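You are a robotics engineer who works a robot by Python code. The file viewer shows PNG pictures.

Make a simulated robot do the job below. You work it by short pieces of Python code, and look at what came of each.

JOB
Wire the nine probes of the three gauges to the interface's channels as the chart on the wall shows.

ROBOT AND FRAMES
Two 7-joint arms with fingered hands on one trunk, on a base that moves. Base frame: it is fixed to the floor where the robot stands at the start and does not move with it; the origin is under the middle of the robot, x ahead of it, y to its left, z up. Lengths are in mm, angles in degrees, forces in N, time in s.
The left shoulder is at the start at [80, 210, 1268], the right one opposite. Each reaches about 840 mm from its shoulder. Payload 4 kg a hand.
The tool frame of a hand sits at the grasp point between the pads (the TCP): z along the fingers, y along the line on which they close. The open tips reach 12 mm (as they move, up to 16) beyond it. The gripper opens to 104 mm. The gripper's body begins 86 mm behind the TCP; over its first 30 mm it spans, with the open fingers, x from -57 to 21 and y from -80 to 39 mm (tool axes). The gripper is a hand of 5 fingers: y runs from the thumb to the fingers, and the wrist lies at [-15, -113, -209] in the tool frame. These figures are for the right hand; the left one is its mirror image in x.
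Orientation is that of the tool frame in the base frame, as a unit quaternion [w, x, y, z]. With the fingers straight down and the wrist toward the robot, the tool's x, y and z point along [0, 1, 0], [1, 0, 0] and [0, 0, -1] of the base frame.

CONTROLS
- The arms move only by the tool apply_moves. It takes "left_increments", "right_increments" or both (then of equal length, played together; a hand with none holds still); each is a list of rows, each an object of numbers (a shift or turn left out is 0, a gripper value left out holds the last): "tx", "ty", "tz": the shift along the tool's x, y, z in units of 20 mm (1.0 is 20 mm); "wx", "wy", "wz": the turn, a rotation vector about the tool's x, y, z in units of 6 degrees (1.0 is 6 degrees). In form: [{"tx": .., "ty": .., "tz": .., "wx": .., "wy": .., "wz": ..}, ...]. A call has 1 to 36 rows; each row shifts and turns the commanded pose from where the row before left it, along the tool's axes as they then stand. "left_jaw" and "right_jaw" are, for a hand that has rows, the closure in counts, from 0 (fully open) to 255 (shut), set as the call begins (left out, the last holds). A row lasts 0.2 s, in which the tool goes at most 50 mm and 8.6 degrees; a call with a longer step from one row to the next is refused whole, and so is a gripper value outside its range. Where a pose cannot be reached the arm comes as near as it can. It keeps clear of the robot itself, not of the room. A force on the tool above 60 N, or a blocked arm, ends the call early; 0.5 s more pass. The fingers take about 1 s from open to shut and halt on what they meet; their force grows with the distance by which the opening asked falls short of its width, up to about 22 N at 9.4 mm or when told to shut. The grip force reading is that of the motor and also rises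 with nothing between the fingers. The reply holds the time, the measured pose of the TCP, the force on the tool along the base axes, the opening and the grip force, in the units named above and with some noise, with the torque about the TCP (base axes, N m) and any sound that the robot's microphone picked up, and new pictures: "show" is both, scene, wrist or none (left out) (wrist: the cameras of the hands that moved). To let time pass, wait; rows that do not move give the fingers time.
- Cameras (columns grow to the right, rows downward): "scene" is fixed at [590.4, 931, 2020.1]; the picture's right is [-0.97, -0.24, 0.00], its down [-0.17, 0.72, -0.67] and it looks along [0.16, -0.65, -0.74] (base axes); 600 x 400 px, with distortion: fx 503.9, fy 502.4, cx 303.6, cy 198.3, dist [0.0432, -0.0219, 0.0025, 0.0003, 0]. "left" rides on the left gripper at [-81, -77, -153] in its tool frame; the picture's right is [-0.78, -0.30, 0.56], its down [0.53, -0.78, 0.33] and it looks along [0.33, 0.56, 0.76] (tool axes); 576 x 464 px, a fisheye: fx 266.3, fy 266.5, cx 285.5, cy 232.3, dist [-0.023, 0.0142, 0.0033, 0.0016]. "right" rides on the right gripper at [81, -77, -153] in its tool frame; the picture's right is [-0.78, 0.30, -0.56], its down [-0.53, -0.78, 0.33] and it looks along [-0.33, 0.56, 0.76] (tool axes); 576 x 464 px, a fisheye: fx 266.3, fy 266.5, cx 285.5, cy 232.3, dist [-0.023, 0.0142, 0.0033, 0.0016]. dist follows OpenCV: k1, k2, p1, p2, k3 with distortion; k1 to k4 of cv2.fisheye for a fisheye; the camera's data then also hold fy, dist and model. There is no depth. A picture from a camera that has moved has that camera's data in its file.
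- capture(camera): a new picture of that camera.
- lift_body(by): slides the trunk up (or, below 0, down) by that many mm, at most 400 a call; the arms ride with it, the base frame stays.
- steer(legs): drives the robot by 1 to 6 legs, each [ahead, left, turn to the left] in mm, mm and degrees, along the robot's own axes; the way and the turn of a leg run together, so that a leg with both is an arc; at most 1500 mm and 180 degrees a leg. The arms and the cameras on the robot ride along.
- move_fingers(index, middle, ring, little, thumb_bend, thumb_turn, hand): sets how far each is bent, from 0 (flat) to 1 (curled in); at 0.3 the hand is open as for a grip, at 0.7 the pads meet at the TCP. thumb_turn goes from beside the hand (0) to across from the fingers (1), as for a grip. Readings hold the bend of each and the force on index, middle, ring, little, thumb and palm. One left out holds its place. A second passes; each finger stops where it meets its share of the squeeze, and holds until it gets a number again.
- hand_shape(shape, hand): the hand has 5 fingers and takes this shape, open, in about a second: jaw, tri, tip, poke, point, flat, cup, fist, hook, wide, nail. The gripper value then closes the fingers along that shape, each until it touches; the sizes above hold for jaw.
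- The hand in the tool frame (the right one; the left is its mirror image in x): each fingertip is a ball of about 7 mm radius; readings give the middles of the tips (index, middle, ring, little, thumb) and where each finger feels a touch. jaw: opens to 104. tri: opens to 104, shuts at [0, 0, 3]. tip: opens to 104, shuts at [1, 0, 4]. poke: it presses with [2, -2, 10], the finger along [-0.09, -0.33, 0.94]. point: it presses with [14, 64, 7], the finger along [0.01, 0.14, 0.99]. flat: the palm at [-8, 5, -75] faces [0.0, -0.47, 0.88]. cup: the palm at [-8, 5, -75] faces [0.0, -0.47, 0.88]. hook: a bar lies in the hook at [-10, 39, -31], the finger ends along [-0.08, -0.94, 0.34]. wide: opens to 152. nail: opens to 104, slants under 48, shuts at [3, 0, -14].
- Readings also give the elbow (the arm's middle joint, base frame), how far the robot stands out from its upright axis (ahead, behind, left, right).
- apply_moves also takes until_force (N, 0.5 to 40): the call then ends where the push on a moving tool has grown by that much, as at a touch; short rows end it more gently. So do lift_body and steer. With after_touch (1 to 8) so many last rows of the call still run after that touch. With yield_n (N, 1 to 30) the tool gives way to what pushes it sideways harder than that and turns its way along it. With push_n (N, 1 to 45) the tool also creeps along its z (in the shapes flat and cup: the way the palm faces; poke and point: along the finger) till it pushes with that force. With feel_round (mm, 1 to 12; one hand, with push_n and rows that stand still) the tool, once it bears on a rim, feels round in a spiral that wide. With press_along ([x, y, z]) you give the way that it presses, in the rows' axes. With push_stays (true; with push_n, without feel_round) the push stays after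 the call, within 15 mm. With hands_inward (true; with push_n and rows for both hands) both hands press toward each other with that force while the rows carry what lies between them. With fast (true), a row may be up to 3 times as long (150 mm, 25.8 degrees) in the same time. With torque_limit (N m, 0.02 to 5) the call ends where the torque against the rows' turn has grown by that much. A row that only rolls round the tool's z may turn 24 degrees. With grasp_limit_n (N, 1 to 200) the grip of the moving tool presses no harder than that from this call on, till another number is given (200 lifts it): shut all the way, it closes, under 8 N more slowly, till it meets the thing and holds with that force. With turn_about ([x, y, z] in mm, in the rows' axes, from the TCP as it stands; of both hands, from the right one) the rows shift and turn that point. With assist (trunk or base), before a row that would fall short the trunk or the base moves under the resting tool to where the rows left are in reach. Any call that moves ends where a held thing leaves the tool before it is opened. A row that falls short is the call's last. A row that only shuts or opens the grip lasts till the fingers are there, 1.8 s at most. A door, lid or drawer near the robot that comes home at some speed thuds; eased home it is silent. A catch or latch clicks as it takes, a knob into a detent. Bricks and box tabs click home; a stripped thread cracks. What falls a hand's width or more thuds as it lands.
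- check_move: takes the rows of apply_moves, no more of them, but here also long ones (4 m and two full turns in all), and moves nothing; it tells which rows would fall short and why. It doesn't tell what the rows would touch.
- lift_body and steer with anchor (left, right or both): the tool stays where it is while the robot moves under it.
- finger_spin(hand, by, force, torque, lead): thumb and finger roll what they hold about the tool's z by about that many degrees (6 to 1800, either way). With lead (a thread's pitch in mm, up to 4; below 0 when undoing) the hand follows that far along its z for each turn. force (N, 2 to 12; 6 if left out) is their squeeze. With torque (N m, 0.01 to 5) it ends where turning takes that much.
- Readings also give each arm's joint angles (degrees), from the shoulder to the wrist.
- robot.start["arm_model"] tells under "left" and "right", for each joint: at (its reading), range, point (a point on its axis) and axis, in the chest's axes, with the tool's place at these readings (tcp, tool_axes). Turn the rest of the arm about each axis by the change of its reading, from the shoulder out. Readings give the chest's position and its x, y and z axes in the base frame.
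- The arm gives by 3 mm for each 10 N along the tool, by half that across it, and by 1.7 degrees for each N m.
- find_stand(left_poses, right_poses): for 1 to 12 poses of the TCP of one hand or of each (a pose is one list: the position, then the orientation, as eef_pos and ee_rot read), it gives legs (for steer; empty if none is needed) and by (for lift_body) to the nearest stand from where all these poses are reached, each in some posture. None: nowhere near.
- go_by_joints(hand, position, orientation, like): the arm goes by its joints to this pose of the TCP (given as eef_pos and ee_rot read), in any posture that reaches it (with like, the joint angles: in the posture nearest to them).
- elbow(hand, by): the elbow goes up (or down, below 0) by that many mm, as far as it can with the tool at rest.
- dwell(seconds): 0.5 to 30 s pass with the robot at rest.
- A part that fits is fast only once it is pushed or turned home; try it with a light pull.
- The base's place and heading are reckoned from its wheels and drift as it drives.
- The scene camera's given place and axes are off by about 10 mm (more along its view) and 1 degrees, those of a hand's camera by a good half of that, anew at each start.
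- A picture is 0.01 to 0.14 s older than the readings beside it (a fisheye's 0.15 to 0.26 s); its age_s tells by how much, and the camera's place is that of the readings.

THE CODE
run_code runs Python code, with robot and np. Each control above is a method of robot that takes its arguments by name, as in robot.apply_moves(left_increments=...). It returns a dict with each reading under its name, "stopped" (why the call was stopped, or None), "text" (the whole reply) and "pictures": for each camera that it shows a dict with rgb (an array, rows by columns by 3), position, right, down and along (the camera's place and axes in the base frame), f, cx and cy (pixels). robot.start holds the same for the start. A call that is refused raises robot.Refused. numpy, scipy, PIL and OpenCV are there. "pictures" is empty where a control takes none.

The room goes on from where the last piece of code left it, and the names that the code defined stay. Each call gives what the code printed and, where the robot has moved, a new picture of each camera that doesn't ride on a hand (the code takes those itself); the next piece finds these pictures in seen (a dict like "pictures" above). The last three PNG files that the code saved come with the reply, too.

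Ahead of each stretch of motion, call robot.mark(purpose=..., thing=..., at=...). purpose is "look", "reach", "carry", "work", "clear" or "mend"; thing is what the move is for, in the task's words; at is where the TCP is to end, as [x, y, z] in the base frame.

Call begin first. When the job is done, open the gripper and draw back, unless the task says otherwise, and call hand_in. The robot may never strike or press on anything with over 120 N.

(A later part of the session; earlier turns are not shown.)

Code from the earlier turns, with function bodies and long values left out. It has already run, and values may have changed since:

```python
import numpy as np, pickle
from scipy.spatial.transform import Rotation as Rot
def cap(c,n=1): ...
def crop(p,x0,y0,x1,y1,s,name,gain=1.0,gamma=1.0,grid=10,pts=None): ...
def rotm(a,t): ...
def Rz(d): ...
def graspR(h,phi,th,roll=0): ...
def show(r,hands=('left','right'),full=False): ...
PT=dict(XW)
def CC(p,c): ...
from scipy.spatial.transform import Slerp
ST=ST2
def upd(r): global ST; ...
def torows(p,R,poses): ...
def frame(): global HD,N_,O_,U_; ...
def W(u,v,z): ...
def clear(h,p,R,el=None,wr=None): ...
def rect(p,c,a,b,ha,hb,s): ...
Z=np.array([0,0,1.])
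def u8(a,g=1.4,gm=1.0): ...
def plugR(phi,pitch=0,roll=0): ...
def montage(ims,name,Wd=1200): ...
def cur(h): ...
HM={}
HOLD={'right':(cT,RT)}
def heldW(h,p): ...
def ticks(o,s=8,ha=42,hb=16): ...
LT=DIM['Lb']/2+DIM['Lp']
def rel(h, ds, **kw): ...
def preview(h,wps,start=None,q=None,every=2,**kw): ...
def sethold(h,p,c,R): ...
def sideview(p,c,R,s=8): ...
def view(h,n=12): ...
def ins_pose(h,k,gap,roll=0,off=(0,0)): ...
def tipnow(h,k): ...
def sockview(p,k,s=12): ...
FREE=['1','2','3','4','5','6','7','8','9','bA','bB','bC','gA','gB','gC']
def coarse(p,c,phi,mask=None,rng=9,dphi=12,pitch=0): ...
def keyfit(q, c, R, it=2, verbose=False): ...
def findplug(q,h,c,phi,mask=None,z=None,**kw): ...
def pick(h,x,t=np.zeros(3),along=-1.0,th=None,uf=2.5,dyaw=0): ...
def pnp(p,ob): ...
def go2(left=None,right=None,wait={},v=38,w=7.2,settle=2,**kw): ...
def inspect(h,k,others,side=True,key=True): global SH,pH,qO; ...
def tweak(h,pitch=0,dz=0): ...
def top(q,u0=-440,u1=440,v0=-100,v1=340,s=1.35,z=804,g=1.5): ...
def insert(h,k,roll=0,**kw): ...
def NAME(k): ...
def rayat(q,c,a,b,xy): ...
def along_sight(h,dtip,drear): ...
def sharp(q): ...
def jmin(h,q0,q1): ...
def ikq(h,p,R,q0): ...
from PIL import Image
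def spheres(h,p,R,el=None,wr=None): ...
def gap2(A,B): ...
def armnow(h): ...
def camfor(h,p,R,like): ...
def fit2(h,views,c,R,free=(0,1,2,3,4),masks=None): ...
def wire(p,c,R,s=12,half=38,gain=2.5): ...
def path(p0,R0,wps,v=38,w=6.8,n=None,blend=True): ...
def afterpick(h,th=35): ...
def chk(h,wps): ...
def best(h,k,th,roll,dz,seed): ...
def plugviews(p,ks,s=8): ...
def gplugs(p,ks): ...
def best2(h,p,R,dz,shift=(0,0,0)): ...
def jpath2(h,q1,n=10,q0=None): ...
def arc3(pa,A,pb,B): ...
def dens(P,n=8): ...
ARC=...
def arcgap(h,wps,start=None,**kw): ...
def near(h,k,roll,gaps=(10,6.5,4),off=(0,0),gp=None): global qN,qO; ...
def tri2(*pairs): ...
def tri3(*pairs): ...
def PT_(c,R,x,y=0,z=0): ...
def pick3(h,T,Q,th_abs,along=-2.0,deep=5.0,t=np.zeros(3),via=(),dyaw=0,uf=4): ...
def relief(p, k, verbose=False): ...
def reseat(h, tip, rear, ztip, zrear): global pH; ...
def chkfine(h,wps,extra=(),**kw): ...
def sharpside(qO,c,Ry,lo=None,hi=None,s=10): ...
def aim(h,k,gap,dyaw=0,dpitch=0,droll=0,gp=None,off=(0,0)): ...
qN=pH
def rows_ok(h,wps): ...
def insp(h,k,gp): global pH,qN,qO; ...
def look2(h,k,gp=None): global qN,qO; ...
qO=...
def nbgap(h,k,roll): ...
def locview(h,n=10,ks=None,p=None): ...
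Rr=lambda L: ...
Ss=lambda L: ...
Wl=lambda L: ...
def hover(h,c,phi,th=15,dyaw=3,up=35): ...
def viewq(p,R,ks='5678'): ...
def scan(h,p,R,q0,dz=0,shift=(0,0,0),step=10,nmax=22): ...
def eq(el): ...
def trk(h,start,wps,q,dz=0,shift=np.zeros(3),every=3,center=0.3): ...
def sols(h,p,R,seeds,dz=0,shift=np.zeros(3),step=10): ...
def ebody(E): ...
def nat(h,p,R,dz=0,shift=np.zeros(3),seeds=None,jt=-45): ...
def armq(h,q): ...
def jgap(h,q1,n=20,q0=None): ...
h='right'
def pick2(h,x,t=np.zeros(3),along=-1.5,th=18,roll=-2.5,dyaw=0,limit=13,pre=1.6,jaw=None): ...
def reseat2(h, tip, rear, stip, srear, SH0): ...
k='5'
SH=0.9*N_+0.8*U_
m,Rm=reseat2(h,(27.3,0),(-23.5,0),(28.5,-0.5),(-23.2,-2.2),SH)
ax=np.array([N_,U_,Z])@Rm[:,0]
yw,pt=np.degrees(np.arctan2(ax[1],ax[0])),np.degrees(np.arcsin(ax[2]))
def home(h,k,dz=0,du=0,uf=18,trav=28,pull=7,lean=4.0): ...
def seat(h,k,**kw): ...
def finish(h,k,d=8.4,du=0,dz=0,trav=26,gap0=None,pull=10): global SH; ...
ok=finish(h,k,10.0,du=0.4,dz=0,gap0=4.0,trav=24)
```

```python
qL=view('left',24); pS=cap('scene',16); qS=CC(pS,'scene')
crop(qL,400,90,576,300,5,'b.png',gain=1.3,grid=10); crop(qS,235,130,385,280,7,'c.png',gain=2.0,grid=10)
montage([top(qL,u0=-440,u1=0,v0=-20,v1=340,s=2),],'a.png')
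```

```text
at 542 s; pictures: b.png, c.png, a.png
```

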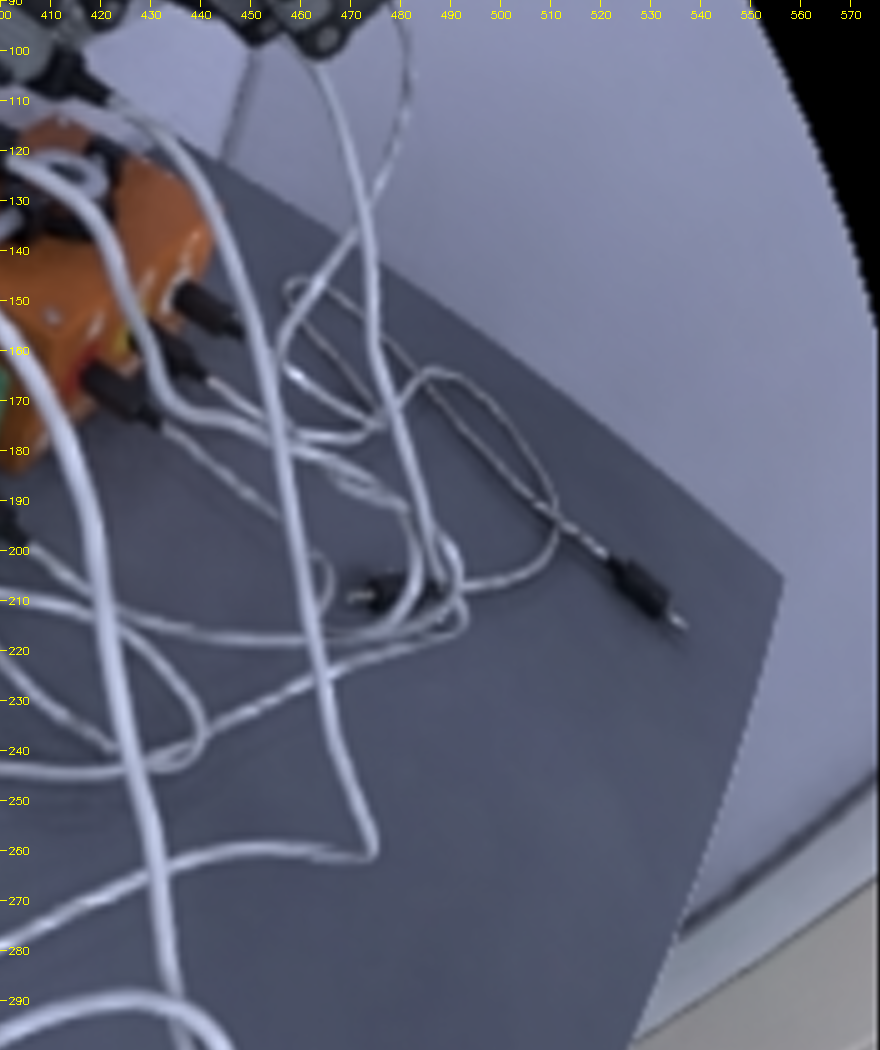

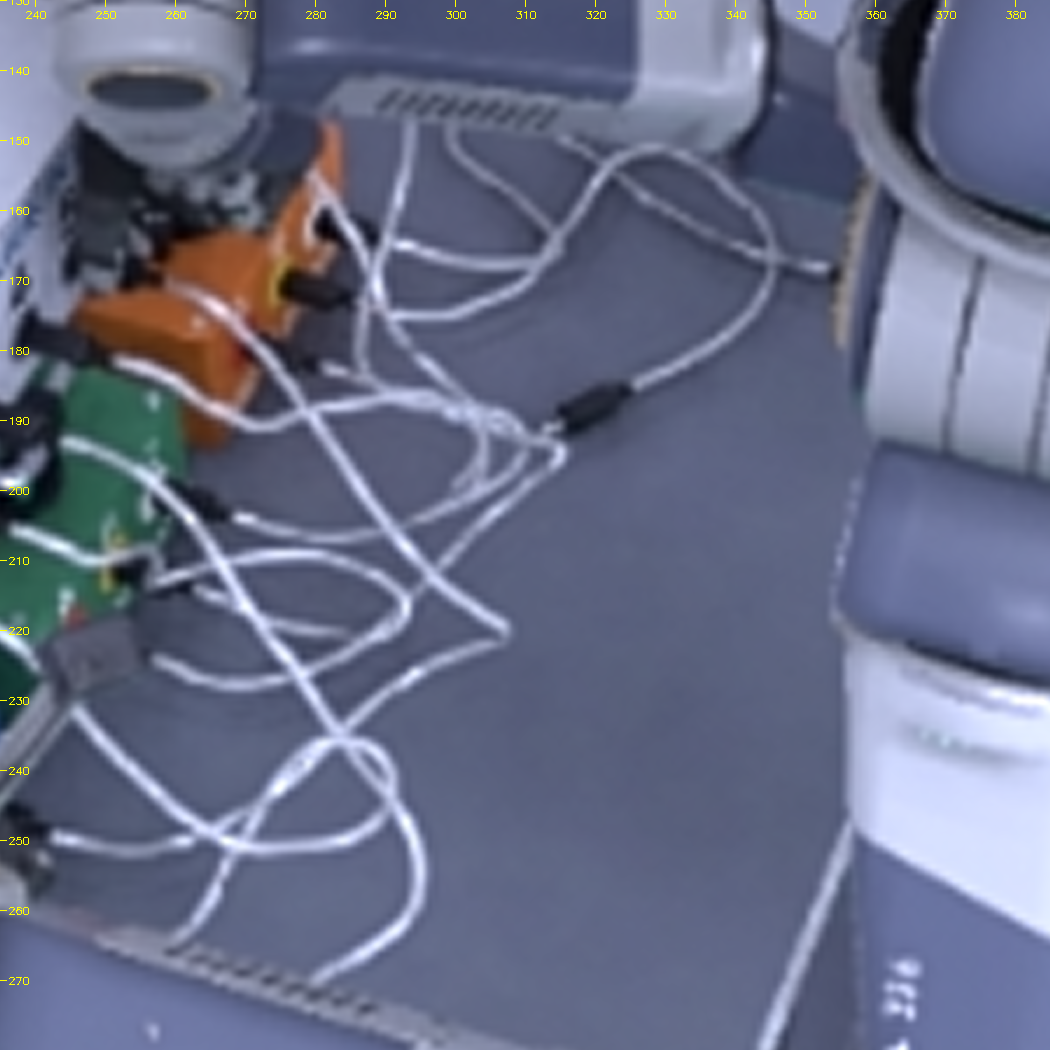

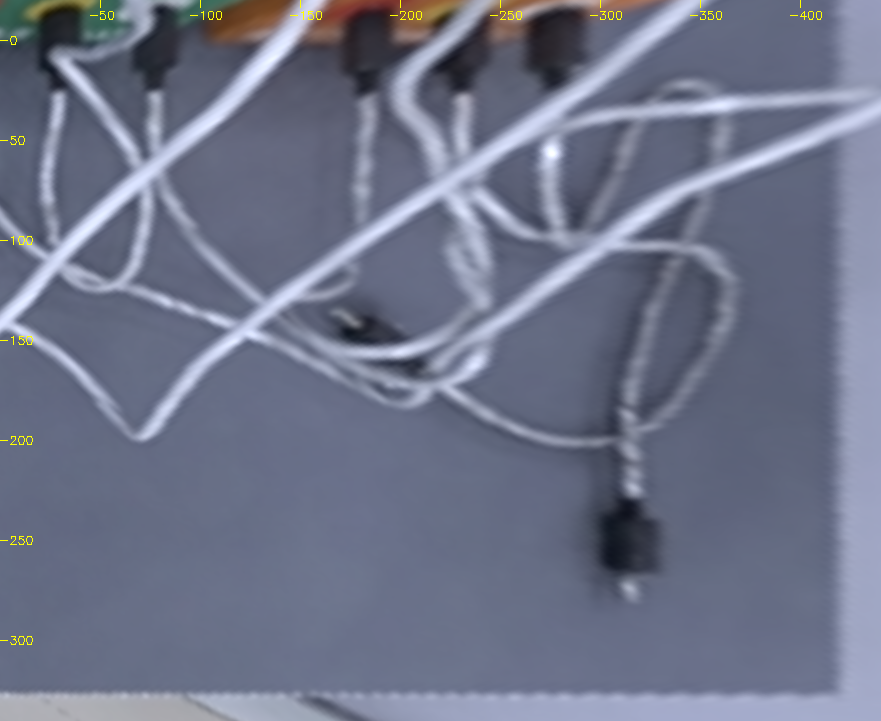

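```python
Lq=lambda L:[(400+x/5,90+y/5) for x,y in L]; Sq=lambda L:[(235+x/7,130+y/7) for x,y in L]
print('bC'); A1=arc3(qS,Sq([(200,295),(260,345),(330,440),(410,545),(505,630)]),qL,Lq([(110,100),(170,145),(215,215),(260,360),(300,560),(330,730),(375,850)]))
print('gA'); A2=arc3(qS,Sq([(315,175),(370,260),(410,345),(480,410),(562,450),(490,520),(420,590)]),qL,Lq([(300,50),(345,140),(368,240),(378,350),(410,470),(440,580),(462,615),(400,650),(300,685),(210,730)]))
print('gC'); A3=arc3(qS,Sq([(410,130),(390,230),(362,330),(370,378),(440,400),(510,425),(500,480),(400,530)]),qL,Lq([(405,20),(405,100),(360,230),(300,320),(282,370),(295,440),(380,490),(440,535),(455,590),(400,630),(250,640)]))
x2,i2=findplug(qL,'left',W(-313,249,806),172)
montage([i2],'a.png')
```

```text
bC
(263.57142857142856, 172.14285714285714) [  -1.   51. 1027.] -0.0
(272.14285714285717, 179.28571428571428) [   1.   76. 1010.] 0.3
(282.14285714285717, 192.85714285714286) [ 10. 108. 977.] -0.1
(293.57142857142856, 207.85714285714286) [ 19. 145. 938.] 0.4
(307.1428571428571, 220.0) [ 19. 185. 902.] -0.6
gA
(280.0, 155.0) [ -83.   64. 1021.] 0.0
(287.85714285714283, 167.14285714285714) [-68.  93. 997.] -0.3
(293.57142857142856, 179.28571428571428) [-53. 116. 971.] 0.2
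(303.57142857142856, 188.57142857142856) [-59. 144. 938.] -0.5
(315.2857142857143, 194.28571428571428) [-89. 170. 890.] 0.1
(305.0, 204.28571428571428) [-60. 148. 867.] -0.1
(295.0, 214.28571428571428) [-32. 127. 842.] 0.4
gC
(293.57142857142856, 148.57142857142858) [-157.   75.  984.] -0.3
(290.7142857142857, 162.85714285714286) [-118.   81.  963.] 0.2
(286.7142857142857, 177.14285714285714) [-78.  84. 943.] -0.1
(287.85714285714283, 184.0) [-57.  96. 939.] 0.3
(297.85714285714283, 187.14285714285714) [-61. 126. 934.] -0.2
(307.8571428571429, 190.71428571428572) [-62. 156. 929.] 0.3
(306.42857142857144, 198.57142857142856) [-49. 157. 909.] -0.0
(292.14285714285717, 205.71428571428572) [-25. 121. 888.] -0.1
  span front-rear 41.8
plug [ 699.99 -229.91  806.    170.3 ] [-312.15  253.74  806.  ]
at 542 s; pictures: a.png
```

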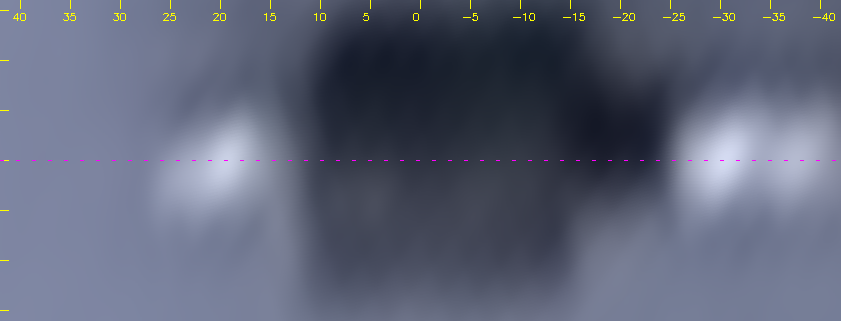

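```python
ARC['M1']=dens(list(A1)+[W(70,160,860),W(125,100,830),W(138,40,842)]); ARC['M2']=dens([W(-88,40,1029)]+list(A2)+[W(20,100,825)]); ARC['M3']=dens([W(-176,40,1029)]+list(A3)+[W(-42,40,842)])
ARC['M5']=Wl([(44,40,1029),(38,63,1016),(15,75,970),(-40,110,940),(-70,145,910),(-90,140,860),(-138,100,830),(-138,40,842)])
tp,tR=cur(h)
for th in (14,):
  for ph in (170,160):
    hv=hover(h,W(-312,252,806),ph,th=th,up=40)
    wp=[(tp-N_*14-tR[:,2]*26,tR),(W(-45,120,1060),graspR(h,18,16,10)),(W(-170,220,1000),graspR(h,75,15,3)),(W(-285,255,905),graspR(h,140,th,-2)),hv]
    print(ph,arcgap(h,wp),chkfine(h,wp,[(hv[0]-Z*45,hv[1])],w=8.4)); 
q=preview(h,wp,w=8.4,every=3)
print(nat('right',*hv)[:2])
```

```text
170 {'L1': 77, 'L2': 155, 'M3': 97, 'M5': 48, 'M4': 114, 'M2': 44, 'M1': 27} (26, 'every row is in reach')
160 {'L1': 77, 'L2': 155, 'M3': 97, 'M5': 47, 'M4': 114, 'M2': 44, 'M1': 27} (25, 'every row is in reach')
[  -5.   26. 1052.] [ -50.   33.   19.   79.  -42. -110.  120.] 0.0 [ 649.   28. 1149.] (18, 'iface', 0)
[ -30.   95. 1060.] [ -59.   16.   22.  103.  -39. -110.  102.] 0.0 [ 580.  -20. 1118.] (79, 'iface', 1)
[ -71.  152. 1053.] [ -55.   -7.   16.  122.  -28. -100.   88.] 0.0 [ 504. -114. 1116.] (123, 'iface', 1)
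[-128.  197. 1025.] [-45. -35.  17. 131. -11. -68.  67.] 0.0 [ 392. -187. 1177.] (155, 'door', 17)
[-180.  225.  994.] [-50. -55.  32. 125.  22. -39.  34.] 0.0 [ 349. -241. 1254.] (96, 'door', 17)
[-225.  244.  962.] [-54. -60.  43. 110.  75. -36. -31.] 0.0 [ 351. -259. 1272.] (79, 'door', 17)
[-267.  255.  925.] [-56. -48.  58.  92.  87. -63. -70.] 0.0 [ 379. -238. 1219.] (79, 'switch', 14)
[-303.  253.  878.] [-74. -41.  74.  70.  85. -80. -96.] 0.0 [ 447. -255. 1190.] (41, 'switch', 14)
[-317.  250.  852.] [ -85.  -41.   79.   58.   84.  -83. -107.] 0.0 [ 485. -266. 1186.] (41, 'table', 0)
every row is in reach
[(21, [-85, -29, 100, 58, 63, -94, -111], [46, -350, -265]), (21, [-85, -29, 100, 58, 63, -94, -111], [46, -351, -265])]
at 542 s; pictures: scene
```

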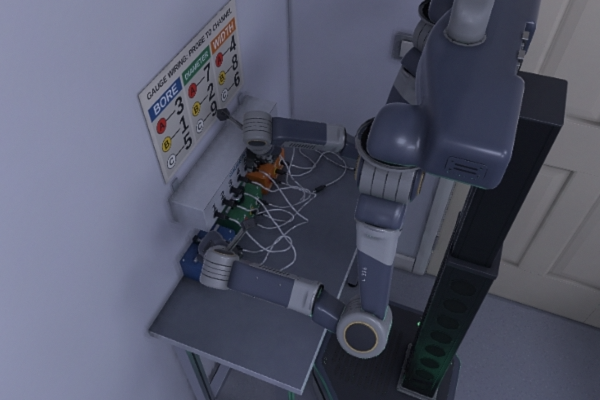

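```python
hv=hover(h,W(-312,252,806),160,th=14,up=38)
wp=[(tp-N_*14-tR[:,2]*26,tR),(W(-45,118,1060),graspR(h,18,16,10)),(W(-165,195,995),graspR(h,72,15,3)),(W(-270,238,885),graspR(h,138,14,-2)),hv]
print(arcgap(h,wp),chkfine(h,wp,[(hv[0]-Z*45,hv[1])],w=8.4),min(clear(h,p,R) for p,R in path(tp,tR,wp,w=8.4)[6:]))
robot.mark(purpose='reach',thing='free plug of the width gauge probe C lead',at=W(-312,252,812).tolist())
r=go2(right=wp,wait={h:3},right_jaw=192,w=8.4,settle=3)
qR=view('right',16); x,im=findplug(qR,h,W(-312,252,806),170,HM[h],rng=6,dphi=8)
montage([im],'a.png'); Image.fromarray(u8(qR['rgb'],1.4,0.9)).resize((1152,928),Image.BICUBIC).save('b.png')
```

```text
{'L1': 77, 'L2': 155, 'M3': 83, 'M5': 47, 'M4': 114, 'M2': 44, 'M1': 27} (25, 'every row is in reach') (39, 'table', 0)
t 550.3 stopped None
right pos [699.5, -236.4, 852.4] F [-0.2, 0.4, -0.4] w 25.5 gf 0.1 ff [0.1, 0.0, 0.0, 0.1, 0.1, 0.0] q [-89.6, -51.2, 62.0, 59.5, 103.9, -71.8, -107.7] elb [496.9, -313.1, 1229.8]
    [] rows 30
   err right [-1.81 -1.47  2.46] [-0.26  0.34  0.03]
  span front-rear 37.5
plug [ 707.95 -228.25  806.    174.33] [-309.53  246.04  806.  ]
at 550 s; pictures: scene, a.png, b.png
```

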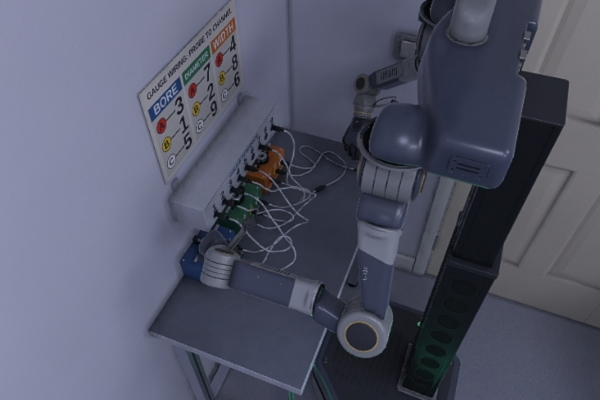

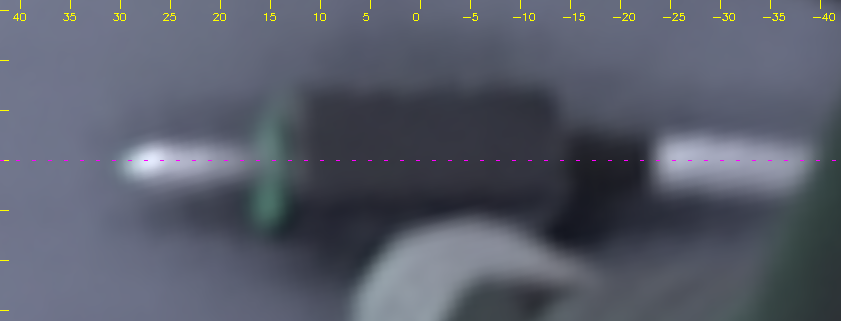

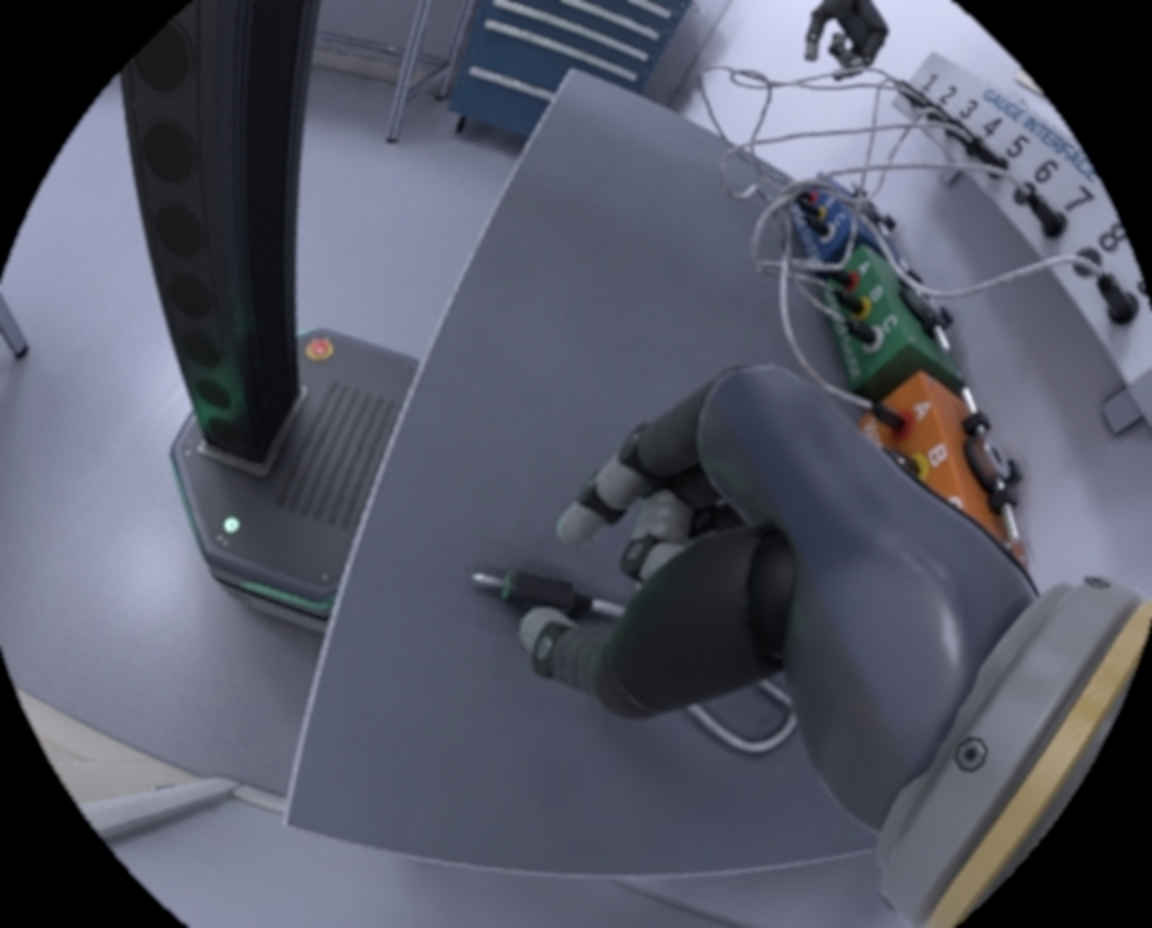

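```python
x[:3]+=1.3*plugR(x[3])[:,0]
hv=hover(h,x[:3],x[3],th=16,dyaw=-1,up=0); print(clear(h,*hv),clear(h,hv[0]+Z*30,hv[1]),chk(h,[(hv[0]+Z*20,hv[1]),(hv[0]-Z*7,hv[1])]))
if chk(h,[(hv[0]+Z*20,hv[1]),(hv[0]-Z*7,hv[1])]).startswith('every'):
    # turn on the way down, then touch down
    def lin(h,steps,R1=None,kturn=3,**kw):
        p,R=cur(h); R1=R if R1 is None else R1; k=max(1,min(kturn,len(steps))); sl=Slerp([0,1],Rot.from_matrix(np.array([R,R1])))
        poses=[(np.array(s,float),sl(min(1,(i+1)/k)).as_matrix()) for i,s in enumerate(steps)]
        r=upd(robot.apply_moves(**{h+'_increments':torows(p,R,poses)},**kw)); show(r,[h]); print('   tcp',cur(h)[0],'last aim',steps[-1]); return r
    im=pick2(h,x,th=16,along=-2.0,dyaw=-1)
    if im is not None: montage([im],'a.png'); print(HOLD[h])
```

```text
(1, 'table', 0) (31, 'table', 0) every row is in reach
t 553.4 stopped stopped in row 10 (right hand): the force on the tool changed by as much as was asked; the commanded pose now lies on the row's line, as far along as the tool got
right pos [708.0, -227.9, 813.7] F [-0.3, -0.9, 0.5] w 25.8 gf 0.1 ff [0.0, 0.1, 0.0, 0.1, 0.7, 0.0] q [-104.0, -46.8, 64.7, 44.8, 104.7, -74.3, -117.5] elb [552.6, -301.4, 1212.5]
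   tcp [ 708.79 -230.01  813.68] last aim [ 710.18 -228.14  806.14]
   touch height over aim 1.5434849104306068 [0.0, 0.1, 0.0, 0.1, 0.7, 0.0] [-0.4, 19.5, 3.4] [-0.1, -20.4, 2.8]
t 555.2 stopped None
right pos [708.5, -228.0, 813.6] F [-0.1, -0.9, 4.0] w 4.3 gf 13.3 ff [13.6, 0.0, 0.1, 0.1, 17.8, 0.0] q [-104.1, -46.8, 64.7, 44.8, 104.7, -74.2, -117.3] elb [552.6, -301.4, 1212.5]
   F n,u,z [ 0.01 -0.91  4.  ] tcp [-310.21  244.6   813.39] []
   touch [[0.8, 5.0, 3.8], None, None, None, [-1.3, -9.8, 5.5]] tips [0.9, 9.4, 3.6] [0.0, -13.7, 3.0]
hold [0.39 0.52 6.37] [ 0.95 -0.14  0.26]
hold change [ 1.89  1.43  0.   -4.77  0.    0.  ]
hold [ 2.02 -1.16  6.76] [ 0.96 -0.06  0.27]
(array([ 2.02, -1.16,  6.76]), array([[ 0.96, -0.04,  0.27],
       [-0.06, -1.  ,  0.04],
       [ 0.27, -0.06, -0.96]]))
at 555 s; pictures: scene, a.png
```

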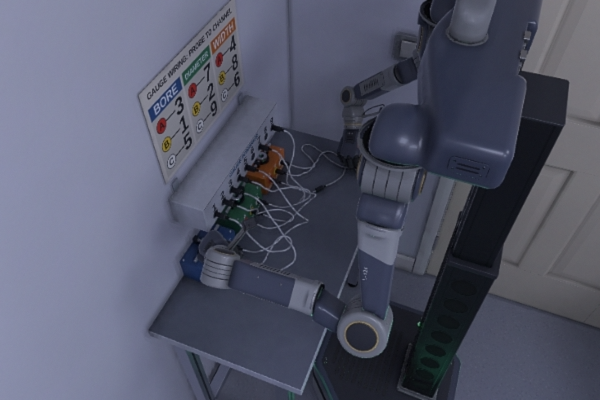

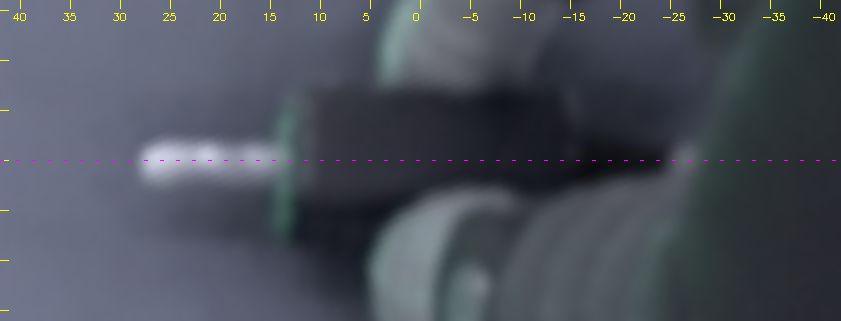

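```python
SH=np.zeros(3); k='6'; pi=ins_pose(h,k,14,13); tp,tR=cur(h)
wp=[(tp+Z*28-N_*14+U_*4,Rz(-4)@tR),(W(-255,265,885),graspR(h,128,16,0)),(W(-160,230,975),graspR(h,68,16,3)),(W(-70,150,1035),graspR(h,14,16,9)),(pi[0]-N_*35+Z*6,pi[1]),pi]
print(arcgap(h,wp),chkfine(h,wp,[(pi[0]+N_*38,pi[1])],v=36,w=7.6),nbgap(h,k,13))
```

```text
{'L1': 104, 'L2': 189, 'M3': 77, 'M5': 64, 'M4': 137, 'M2': 13, 'M1': 31} (29, 'every row is in reach') {'5': (24, 8), '7': (10, 0)}
at 555 s; pictures: scene
```

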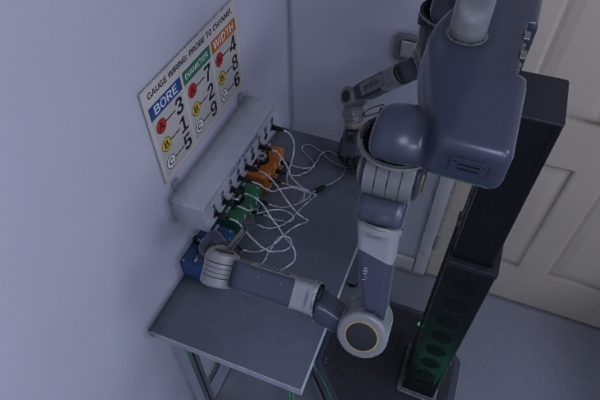

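```python
wp[3]=(W(-66,150,1042),graspR(h,14,16,9)); wp[4]=(pi[0]-N_*35+Z*9,pi[1]); print(chkfine(h,wp,[(pi[0]+N_*38,pi[1])],v=36,w=7.6))
robot.mark(purpose='carry',thing='width gauge probe C lead: plug to channel 6',at=(pi[0]+N_*27).tolist())
r=go2(right=wp,v=36,w=7.6,settle=3)
KS=['6']
insp(h,k,['gB','gC','oA']); Image.fromarray(u8(qO['rgb'],1.2,0.9)).resize((1152,928),Image.BICUBIC).save('b.png')
```

```text
(29, 'every row is in reach')
t 562.3 stopped None
right pos [939.7, 9.3, 1033.6] F [0.6, -0.4, -0.6] w 4.5 gf 6.0 ff [6.7, 0.0, 0.0, 0.1, 6.6, 0.1] q [101.2, -42.8, -107.7, 86.1, -68.8, -89.5, 101.5] elb [591.6, 118.3, 1189.2]
    [] rows 31
   err right [ 1.48 -0.78 -3.15] [0.28 0.1  0.12]
hold change [ 0.9   2.06  0.   -3.59  0.    0.  ]
hold [ 2.8  -3.27  6.89] [0.96 0.01 0.27]
tip [-0.04 11.64 -3.23] [1.3, 7.8, 4.6] [1.3, -14.7, 2.7]
left ['6'] local shift n,u,z [ 1.18  0.88 -0.79] res [ 0.03 -0.01]
{'gB': (2.5, 1.5), 'gC': (1.8, -0.1), 'oA': (1.0, 0.8)}
hole in side picture at 37.8 3.5  model tip z -0.5
at 563 s; pictures: scene, a.png, b.png
```

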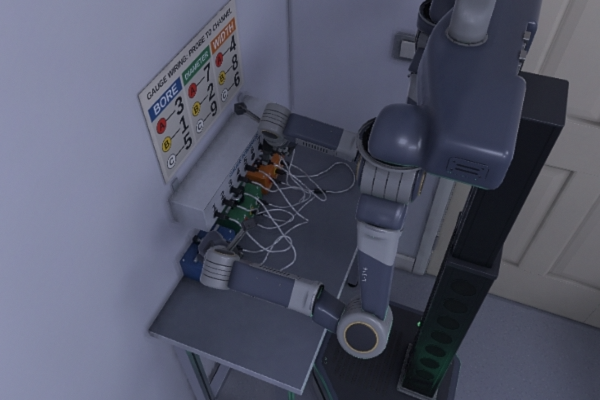

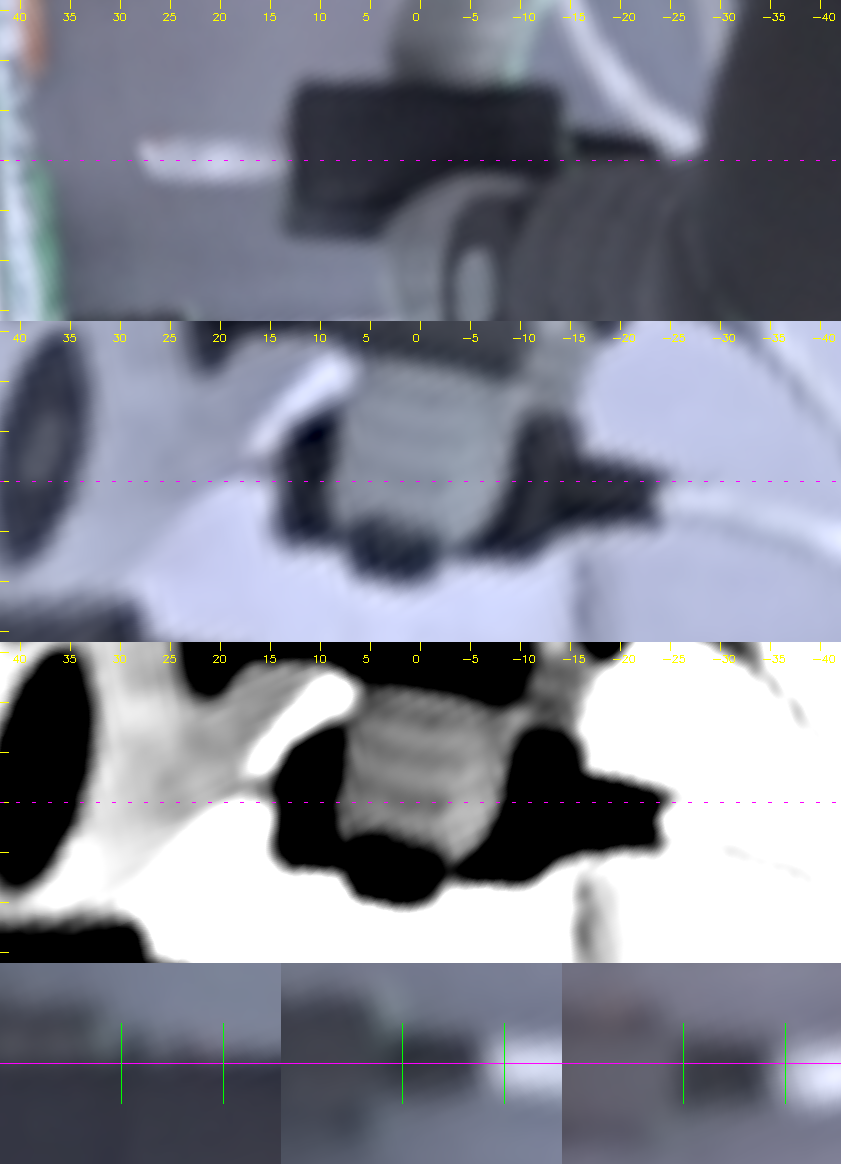

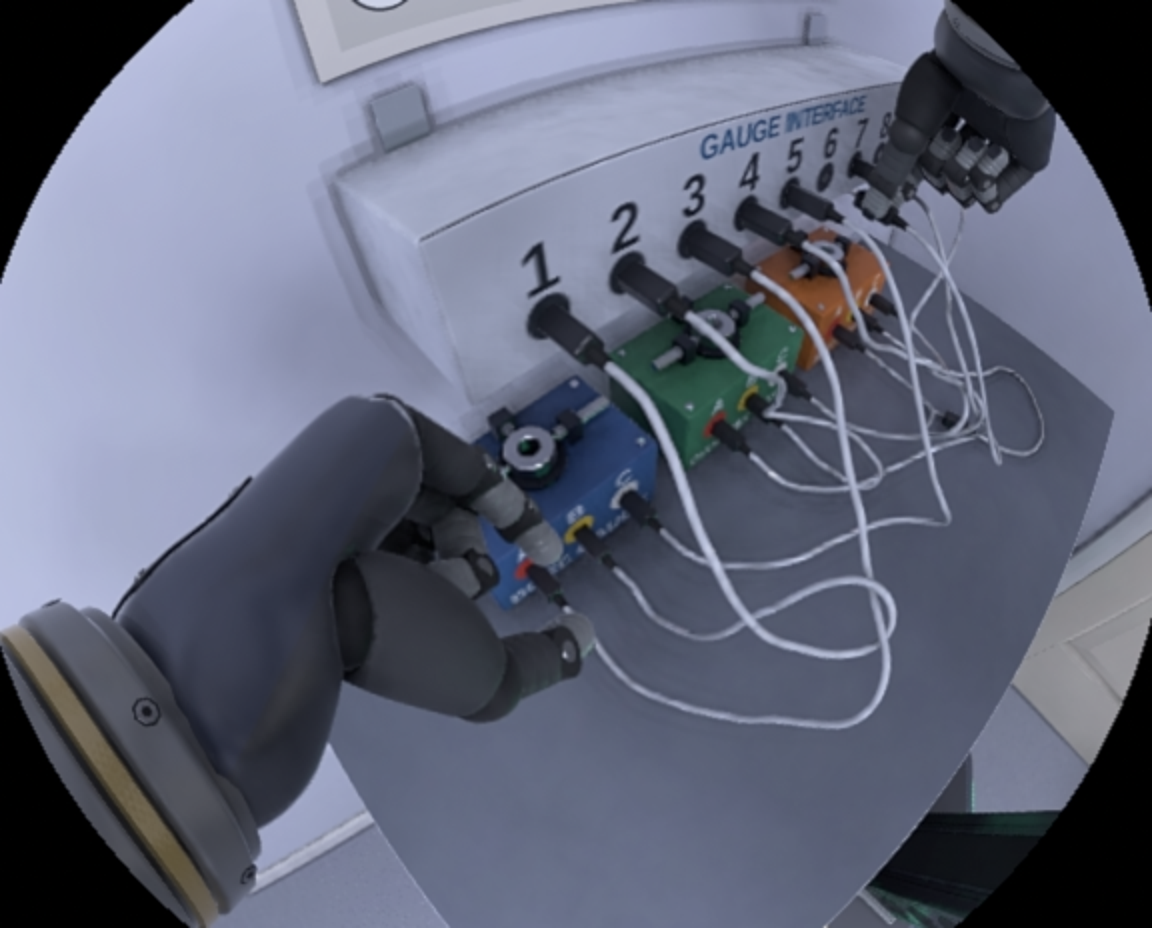

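```python
SH=1.4*N_+0.5*U_
qO=locview('left',64,ks=KS); c,R=heldW(h,qN['src'])
I=rect(qO,c-SH,-N_,-Z,42,16,10); g=I.mean(2); m=np.median(g[100:160,130:230])
f=lambda a,lo,hi:ticks(np.repeat((np.clip((a-lo)/(hi-lo),0,1)*255).astype(np.uint8)[...,None],3,2).copy(),10)
d=(I[...,2]-I[...,0])/g
montage([f(g,m*0.82,m*1.15),f(d,np.percentile(d,15),np.percentile(d,95)),sharpside(qO,c-SH,plugR(HD),lo=m*0.2,hi=m*1.3)],'a.png')
```

```text
left ['6'] local shift n,u,z [ 1.18  0.88 -0.79] res [ 0.03 -0.01]
at 563 s; pictures: a.png
```

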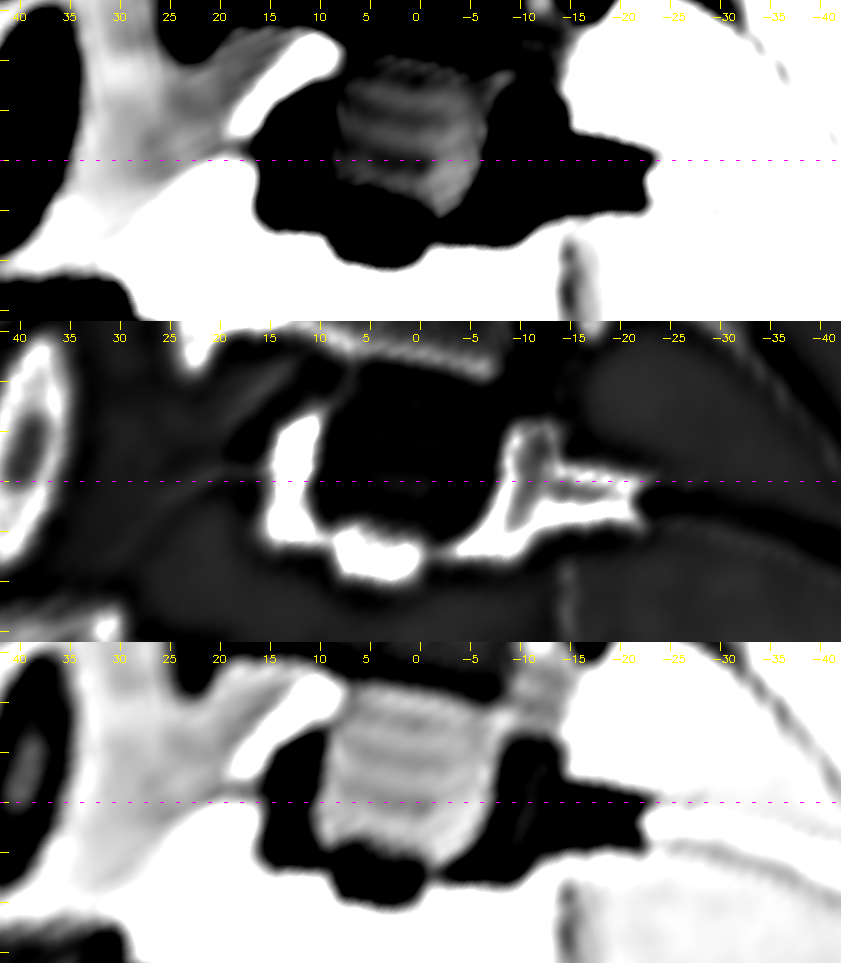

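```python
m,Rm=reseat2(h,(27.3,0),(-23.5,0),(28.5,1.6),(-22.7,-2.0),SH)
sethold(h,qN['src'],m,Rm); ax=np.array([N_,U_,Z])@Rm[:,0]; yw,pt=np.degrees(np.arctan2(ax[1],ax[0])),np.degrees(np.arcsin(ax[2])); print(yw,pt)
aim(h,k,4.5,dyaw=-yw-1.5,dpitch=-pt*0.8,gp=['gB','gC','oA'])
```

```text
[ -44.07   11.93 1027.97] res [np.float64(0.8), np.float64(0.8)]
[ -41.86   63.47 1025.41] res [np.float64(0.5), np.float64(0.5)]
len 51.657452282435564 axis n,u,z [ 1.   -0.04  0.05]
hold [ 3.28 -3.61  7.  ] [ 0.98 -0.02  0.21]
-2.460354387640409 2.845233122675561
Traceback (most recent call last):
  File "code248", line 3, in <module>
    aim(h,k,4.5,dyaw=-yw-1.5,dpitch=-pt*0.8,gp=['gB','gC','oA'])
    ~~~^^^^^^^^^^^^^^^^^^^^^^^^^^^^^^^^^^^^^^^^^^^^^^^^^^^^^^^^^
  File "code170", line 7, in aim
    if not t.startswith('every'): raise RuntimeError(t)
                                  ^^^^^^^^^^^^^^^^^^^^^
RuntimeError: right hand would fall short: row 6 (row 6: joint 1 at its end (1 is at the shoulder); short by 6.0 mm and 0.0 degrees; another posture of the arm reaches the last pose; with assist the robot looks for a place from which the rows are in reach)
at 563 s; pictures: scene
```

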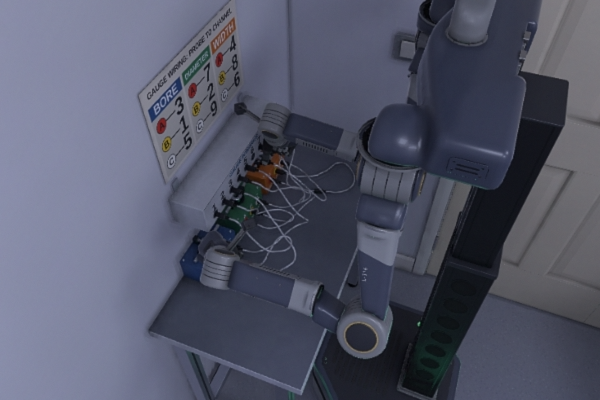

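```python
def aimchk(h,k,gap,dyaw=0,dpitch=0,droll=0,deep=28):
    p,Rt=cur(h); cT,RT=HOLD[h]; tv=cT+RT[:,0]*LT; R1=rotm(N_,np.radians(droll))@Rz(dyaw)@rotm(U_,np.radians(-dpitch))@Rt; p1=PT[k]+SH-N_*gap-R1@tv
    return chk(h,[(p1,R1)]+[(p1+N_*(gap+d)+U_*d*0.2,R1) for d in (6,14,20,24,deep)])[:140],p1,R1
for dr in (0,-5,-10):
    for dp in (-2.3,0): t,p1,R1=aimchk(h,k,4.5,1,dp,dr); print(dr,dp,t)
t,p1,R1=aimchk(h,k,4.5,1,-2.3,-4)
for x_ in scan(h,p1+N_*30,R1,np.array(ST['right_joint angles']),step=8,nmax=6): print(x_)
```

```text
0 -2.3 right hand would fall short: row 5 (row 5: joint 1, 2 at its end (1 is at the shoulder); short by 5.0 mm and 0.0 degrees; another posture of
0 0 every row is in reach
-5 -2.3 right hand would fall short: row 5, 6 (row 5: joint 1 at its end (1 is at the shoulder); short by 3.0 mm and 0.0 degrees; another posture of
-5 0 every row is in reach
-10 -2.3 right hand would fall short: row 5, 6 (row 5: joint 1, 2 at its end (1 is at the shoulder); short by 3.0 mm and 0.0 degrees; another posture
-10 0 every row is in reach
(-7, [114, -46, -118, 73, -72, -91, 103], [146, -13, -215])
(-5, [112, -49, -113, 73, -76, -88, 102], [143, -1, -203])
(-4, [111, -52, -108, 73, -80, -85, 101], [141, 12, -191])
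(-3, [110, -55, -103, 73, -84, -82, 101], [141, 23, -176])
(-2, [109, -58, -98, 73, -89, -79, 101], [141, 34, -161])
(-2, [109, -61, -93, 73, -93, -75, 101], [142, 43, -145])
(-2, [109, -65, -89, 73, -98, -72, 101], [145, 52, -128])
(-2, [109, -68, -84, 73, -103, -69, 102], [148, 58, -111])
(-5, [109, -71, -80, 73, -107, -65, 103], [153, 64, -93])
(-8, [110, -74, -76, 73, -112, -62, 104], [158, 68, -76])
(-11, [111, -77, -72, 73, -117, -60, 105], [164, 70, -59])
(-14, [112, -80, -68, 73, -123, -57, 107], [171, 70, -42])
(-17, [113, -83, -64, 73, -128, -54, 109], [179, 70, -27])
at 563 s; pictures: scene
```

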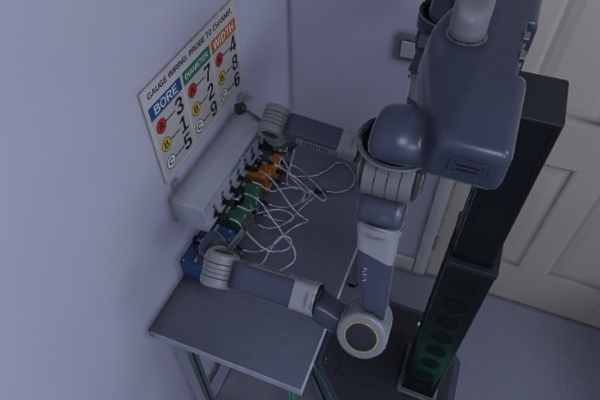

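```python
aim(h,k,4.5,dyaw=1.2,dpitch=0,gp=['gB','gC','oA'])
```

```text
t 563.6 stopped None
right pos [948.1, 6.1, 1033.5] F [0.1, 0.5, -0.1] w 4.9 gf 5.5 ff [6.8, 0.1, 0.1, 0.0, 6.7, 0.1] q [102.0, -45.3, -105.8, 85.1, -71.1, -87.0, 99.5] elb [596.7, 127.4, 1201.3]
tip [2.03 7.43 1.59] [1.3, 7.8, 4.6] [1.3, -14.7, 2.7]
left ['6'] local shift n,u,z [ 1.07  0.75 -0.59] res [ 0.03 -0.01]
{'gB': (-2.8, 2.2), 'gC': (-0.2, 1.3), 'oA': (-0.5, 1.7)}
hole in side picture at 33.1 0.8  model tip z 1.2
at 564 s; pictures: scene, a.png
```

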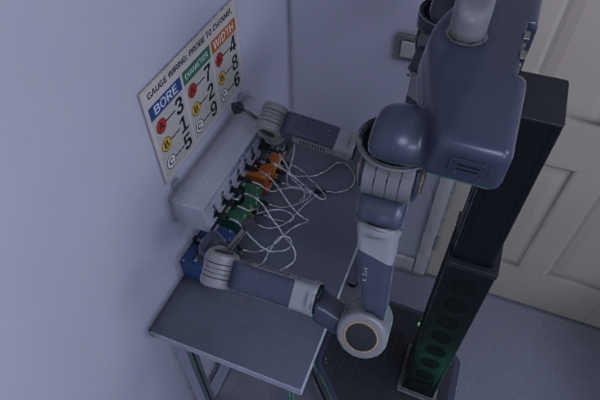

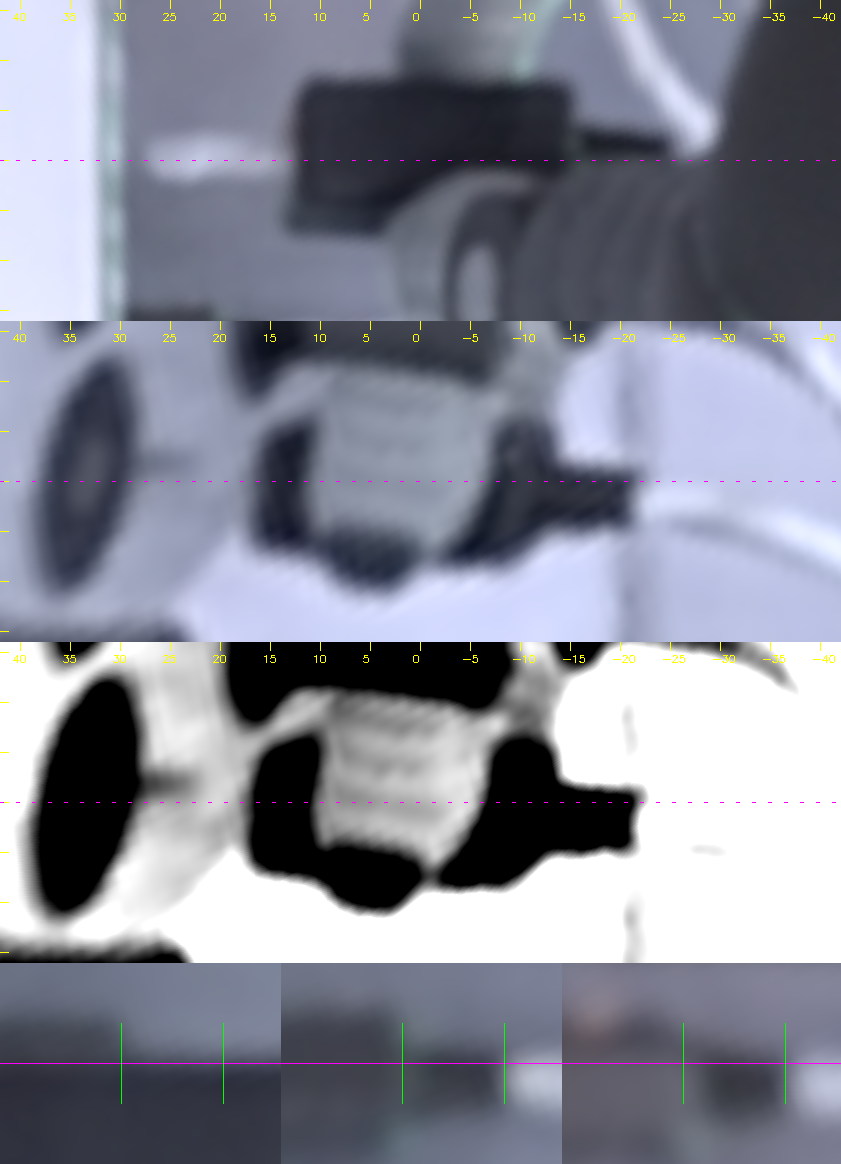

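```python
for i in range(3):
    q_=qN if i==0 else view(h,12)
    c,R=heldW(h,q_['src']); g=np.mean([relief(q_,x_) for x_ in ('gC','oA')],0); t=c+R[:,0]*LT-PT[k]
    print('tip n,u,z',np.array([N_,U_,Z])@t,'gauge offs',g,'-> gap %.1f lateral %.1f'%(g[0]-t@N_,t@U_-g[1]))
```

```text
tip n,u,z [-6.03  2.53  1.59] gauge offs [-0.35  1.5 ] -> gap 5.7 lateral 1.0
tip n,u,z [-6.03  2.53  1.59] gauge offs [-0.35  1.6 ] -> gap 5.7 lateral 0.9
tip n,u,z [-6.03  2.53  1.59] gauge offs [-0.35  1.6 ] -> gap 5.7 lateral 0.9
at 564 s; pictures: none, as the robot has not moved
```

```python
robot.mark(purpose='work',thing='width gauge probe C lead: plug into channel 6',at=(cur(h)[0]+N_*18).tolist())
ok=finish(h,k,10.5,du=-0.9,dz=-1.1,gap0=4.5,trav=22); print(ok)
```

```text
t 565.7 stopped None
right pos [957.6, 4.4, 1033.8] F [-3.0, 0.3, -0.1] w 3.5 gf 13.0 ff [10.3, 0.0, 0.0, 0.0, 9.9, 0.0] q [104.5, -46.3, -106.5, 82.9, -71.7, -86.2, 99.4] elb [604.9, 126.3, 1200.1]
   F n,u,z [-3.01 -0.07 -0.1 ] tcp [ -48.44   26.48 1033.98] []
gap -7.107698771168519 [1.3, 7.8, 4.6] [0.1, -13.7, 2.0]
t 569.9 stopped None
right pos [968.7, 4.4, 1035.4] F [-4.3, -0.8, 0.2] w 2.1 gf 22.1 ff [23.0, 0.0, 0.0, 0.0, 21.9, 0.0] q [105.0, -63.7, -87.2, 79.9, -91.5, -69.9, 97.4] elb [629.9, 180.9, 1281.7]
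   F n,u,z [-4.17 -1.32  0.2 ] tcp [ -45.68   14.06 1036.74] ['heard: snap']
   tip [  1.72 -19.53   3.41] [-5.42, -0.09, 0.77]
t 570.8 stopped None
right pos [967.2, 4.6, 1035.2] F [5.3, -2.8, -1.1] w 2.1 gf 21.6 ff [22.9, 0.0, 0.1, 0.1, 21.7, 0.0] q [103.7, -60.8, -89.9, 81.3, -87.9, -72.2, 97.2] elb [623.2, 172.4, 1266.2]
   F n,u,z [ 5.6  -2.13 -1.1 ] tcp [ -46.31   15.48 1035.48] []
SNAP
[1.3, 7.8, 4.6] [-1.2, -11.7, 3.4]
True
at 571 s; pictures: scene, a.png
```

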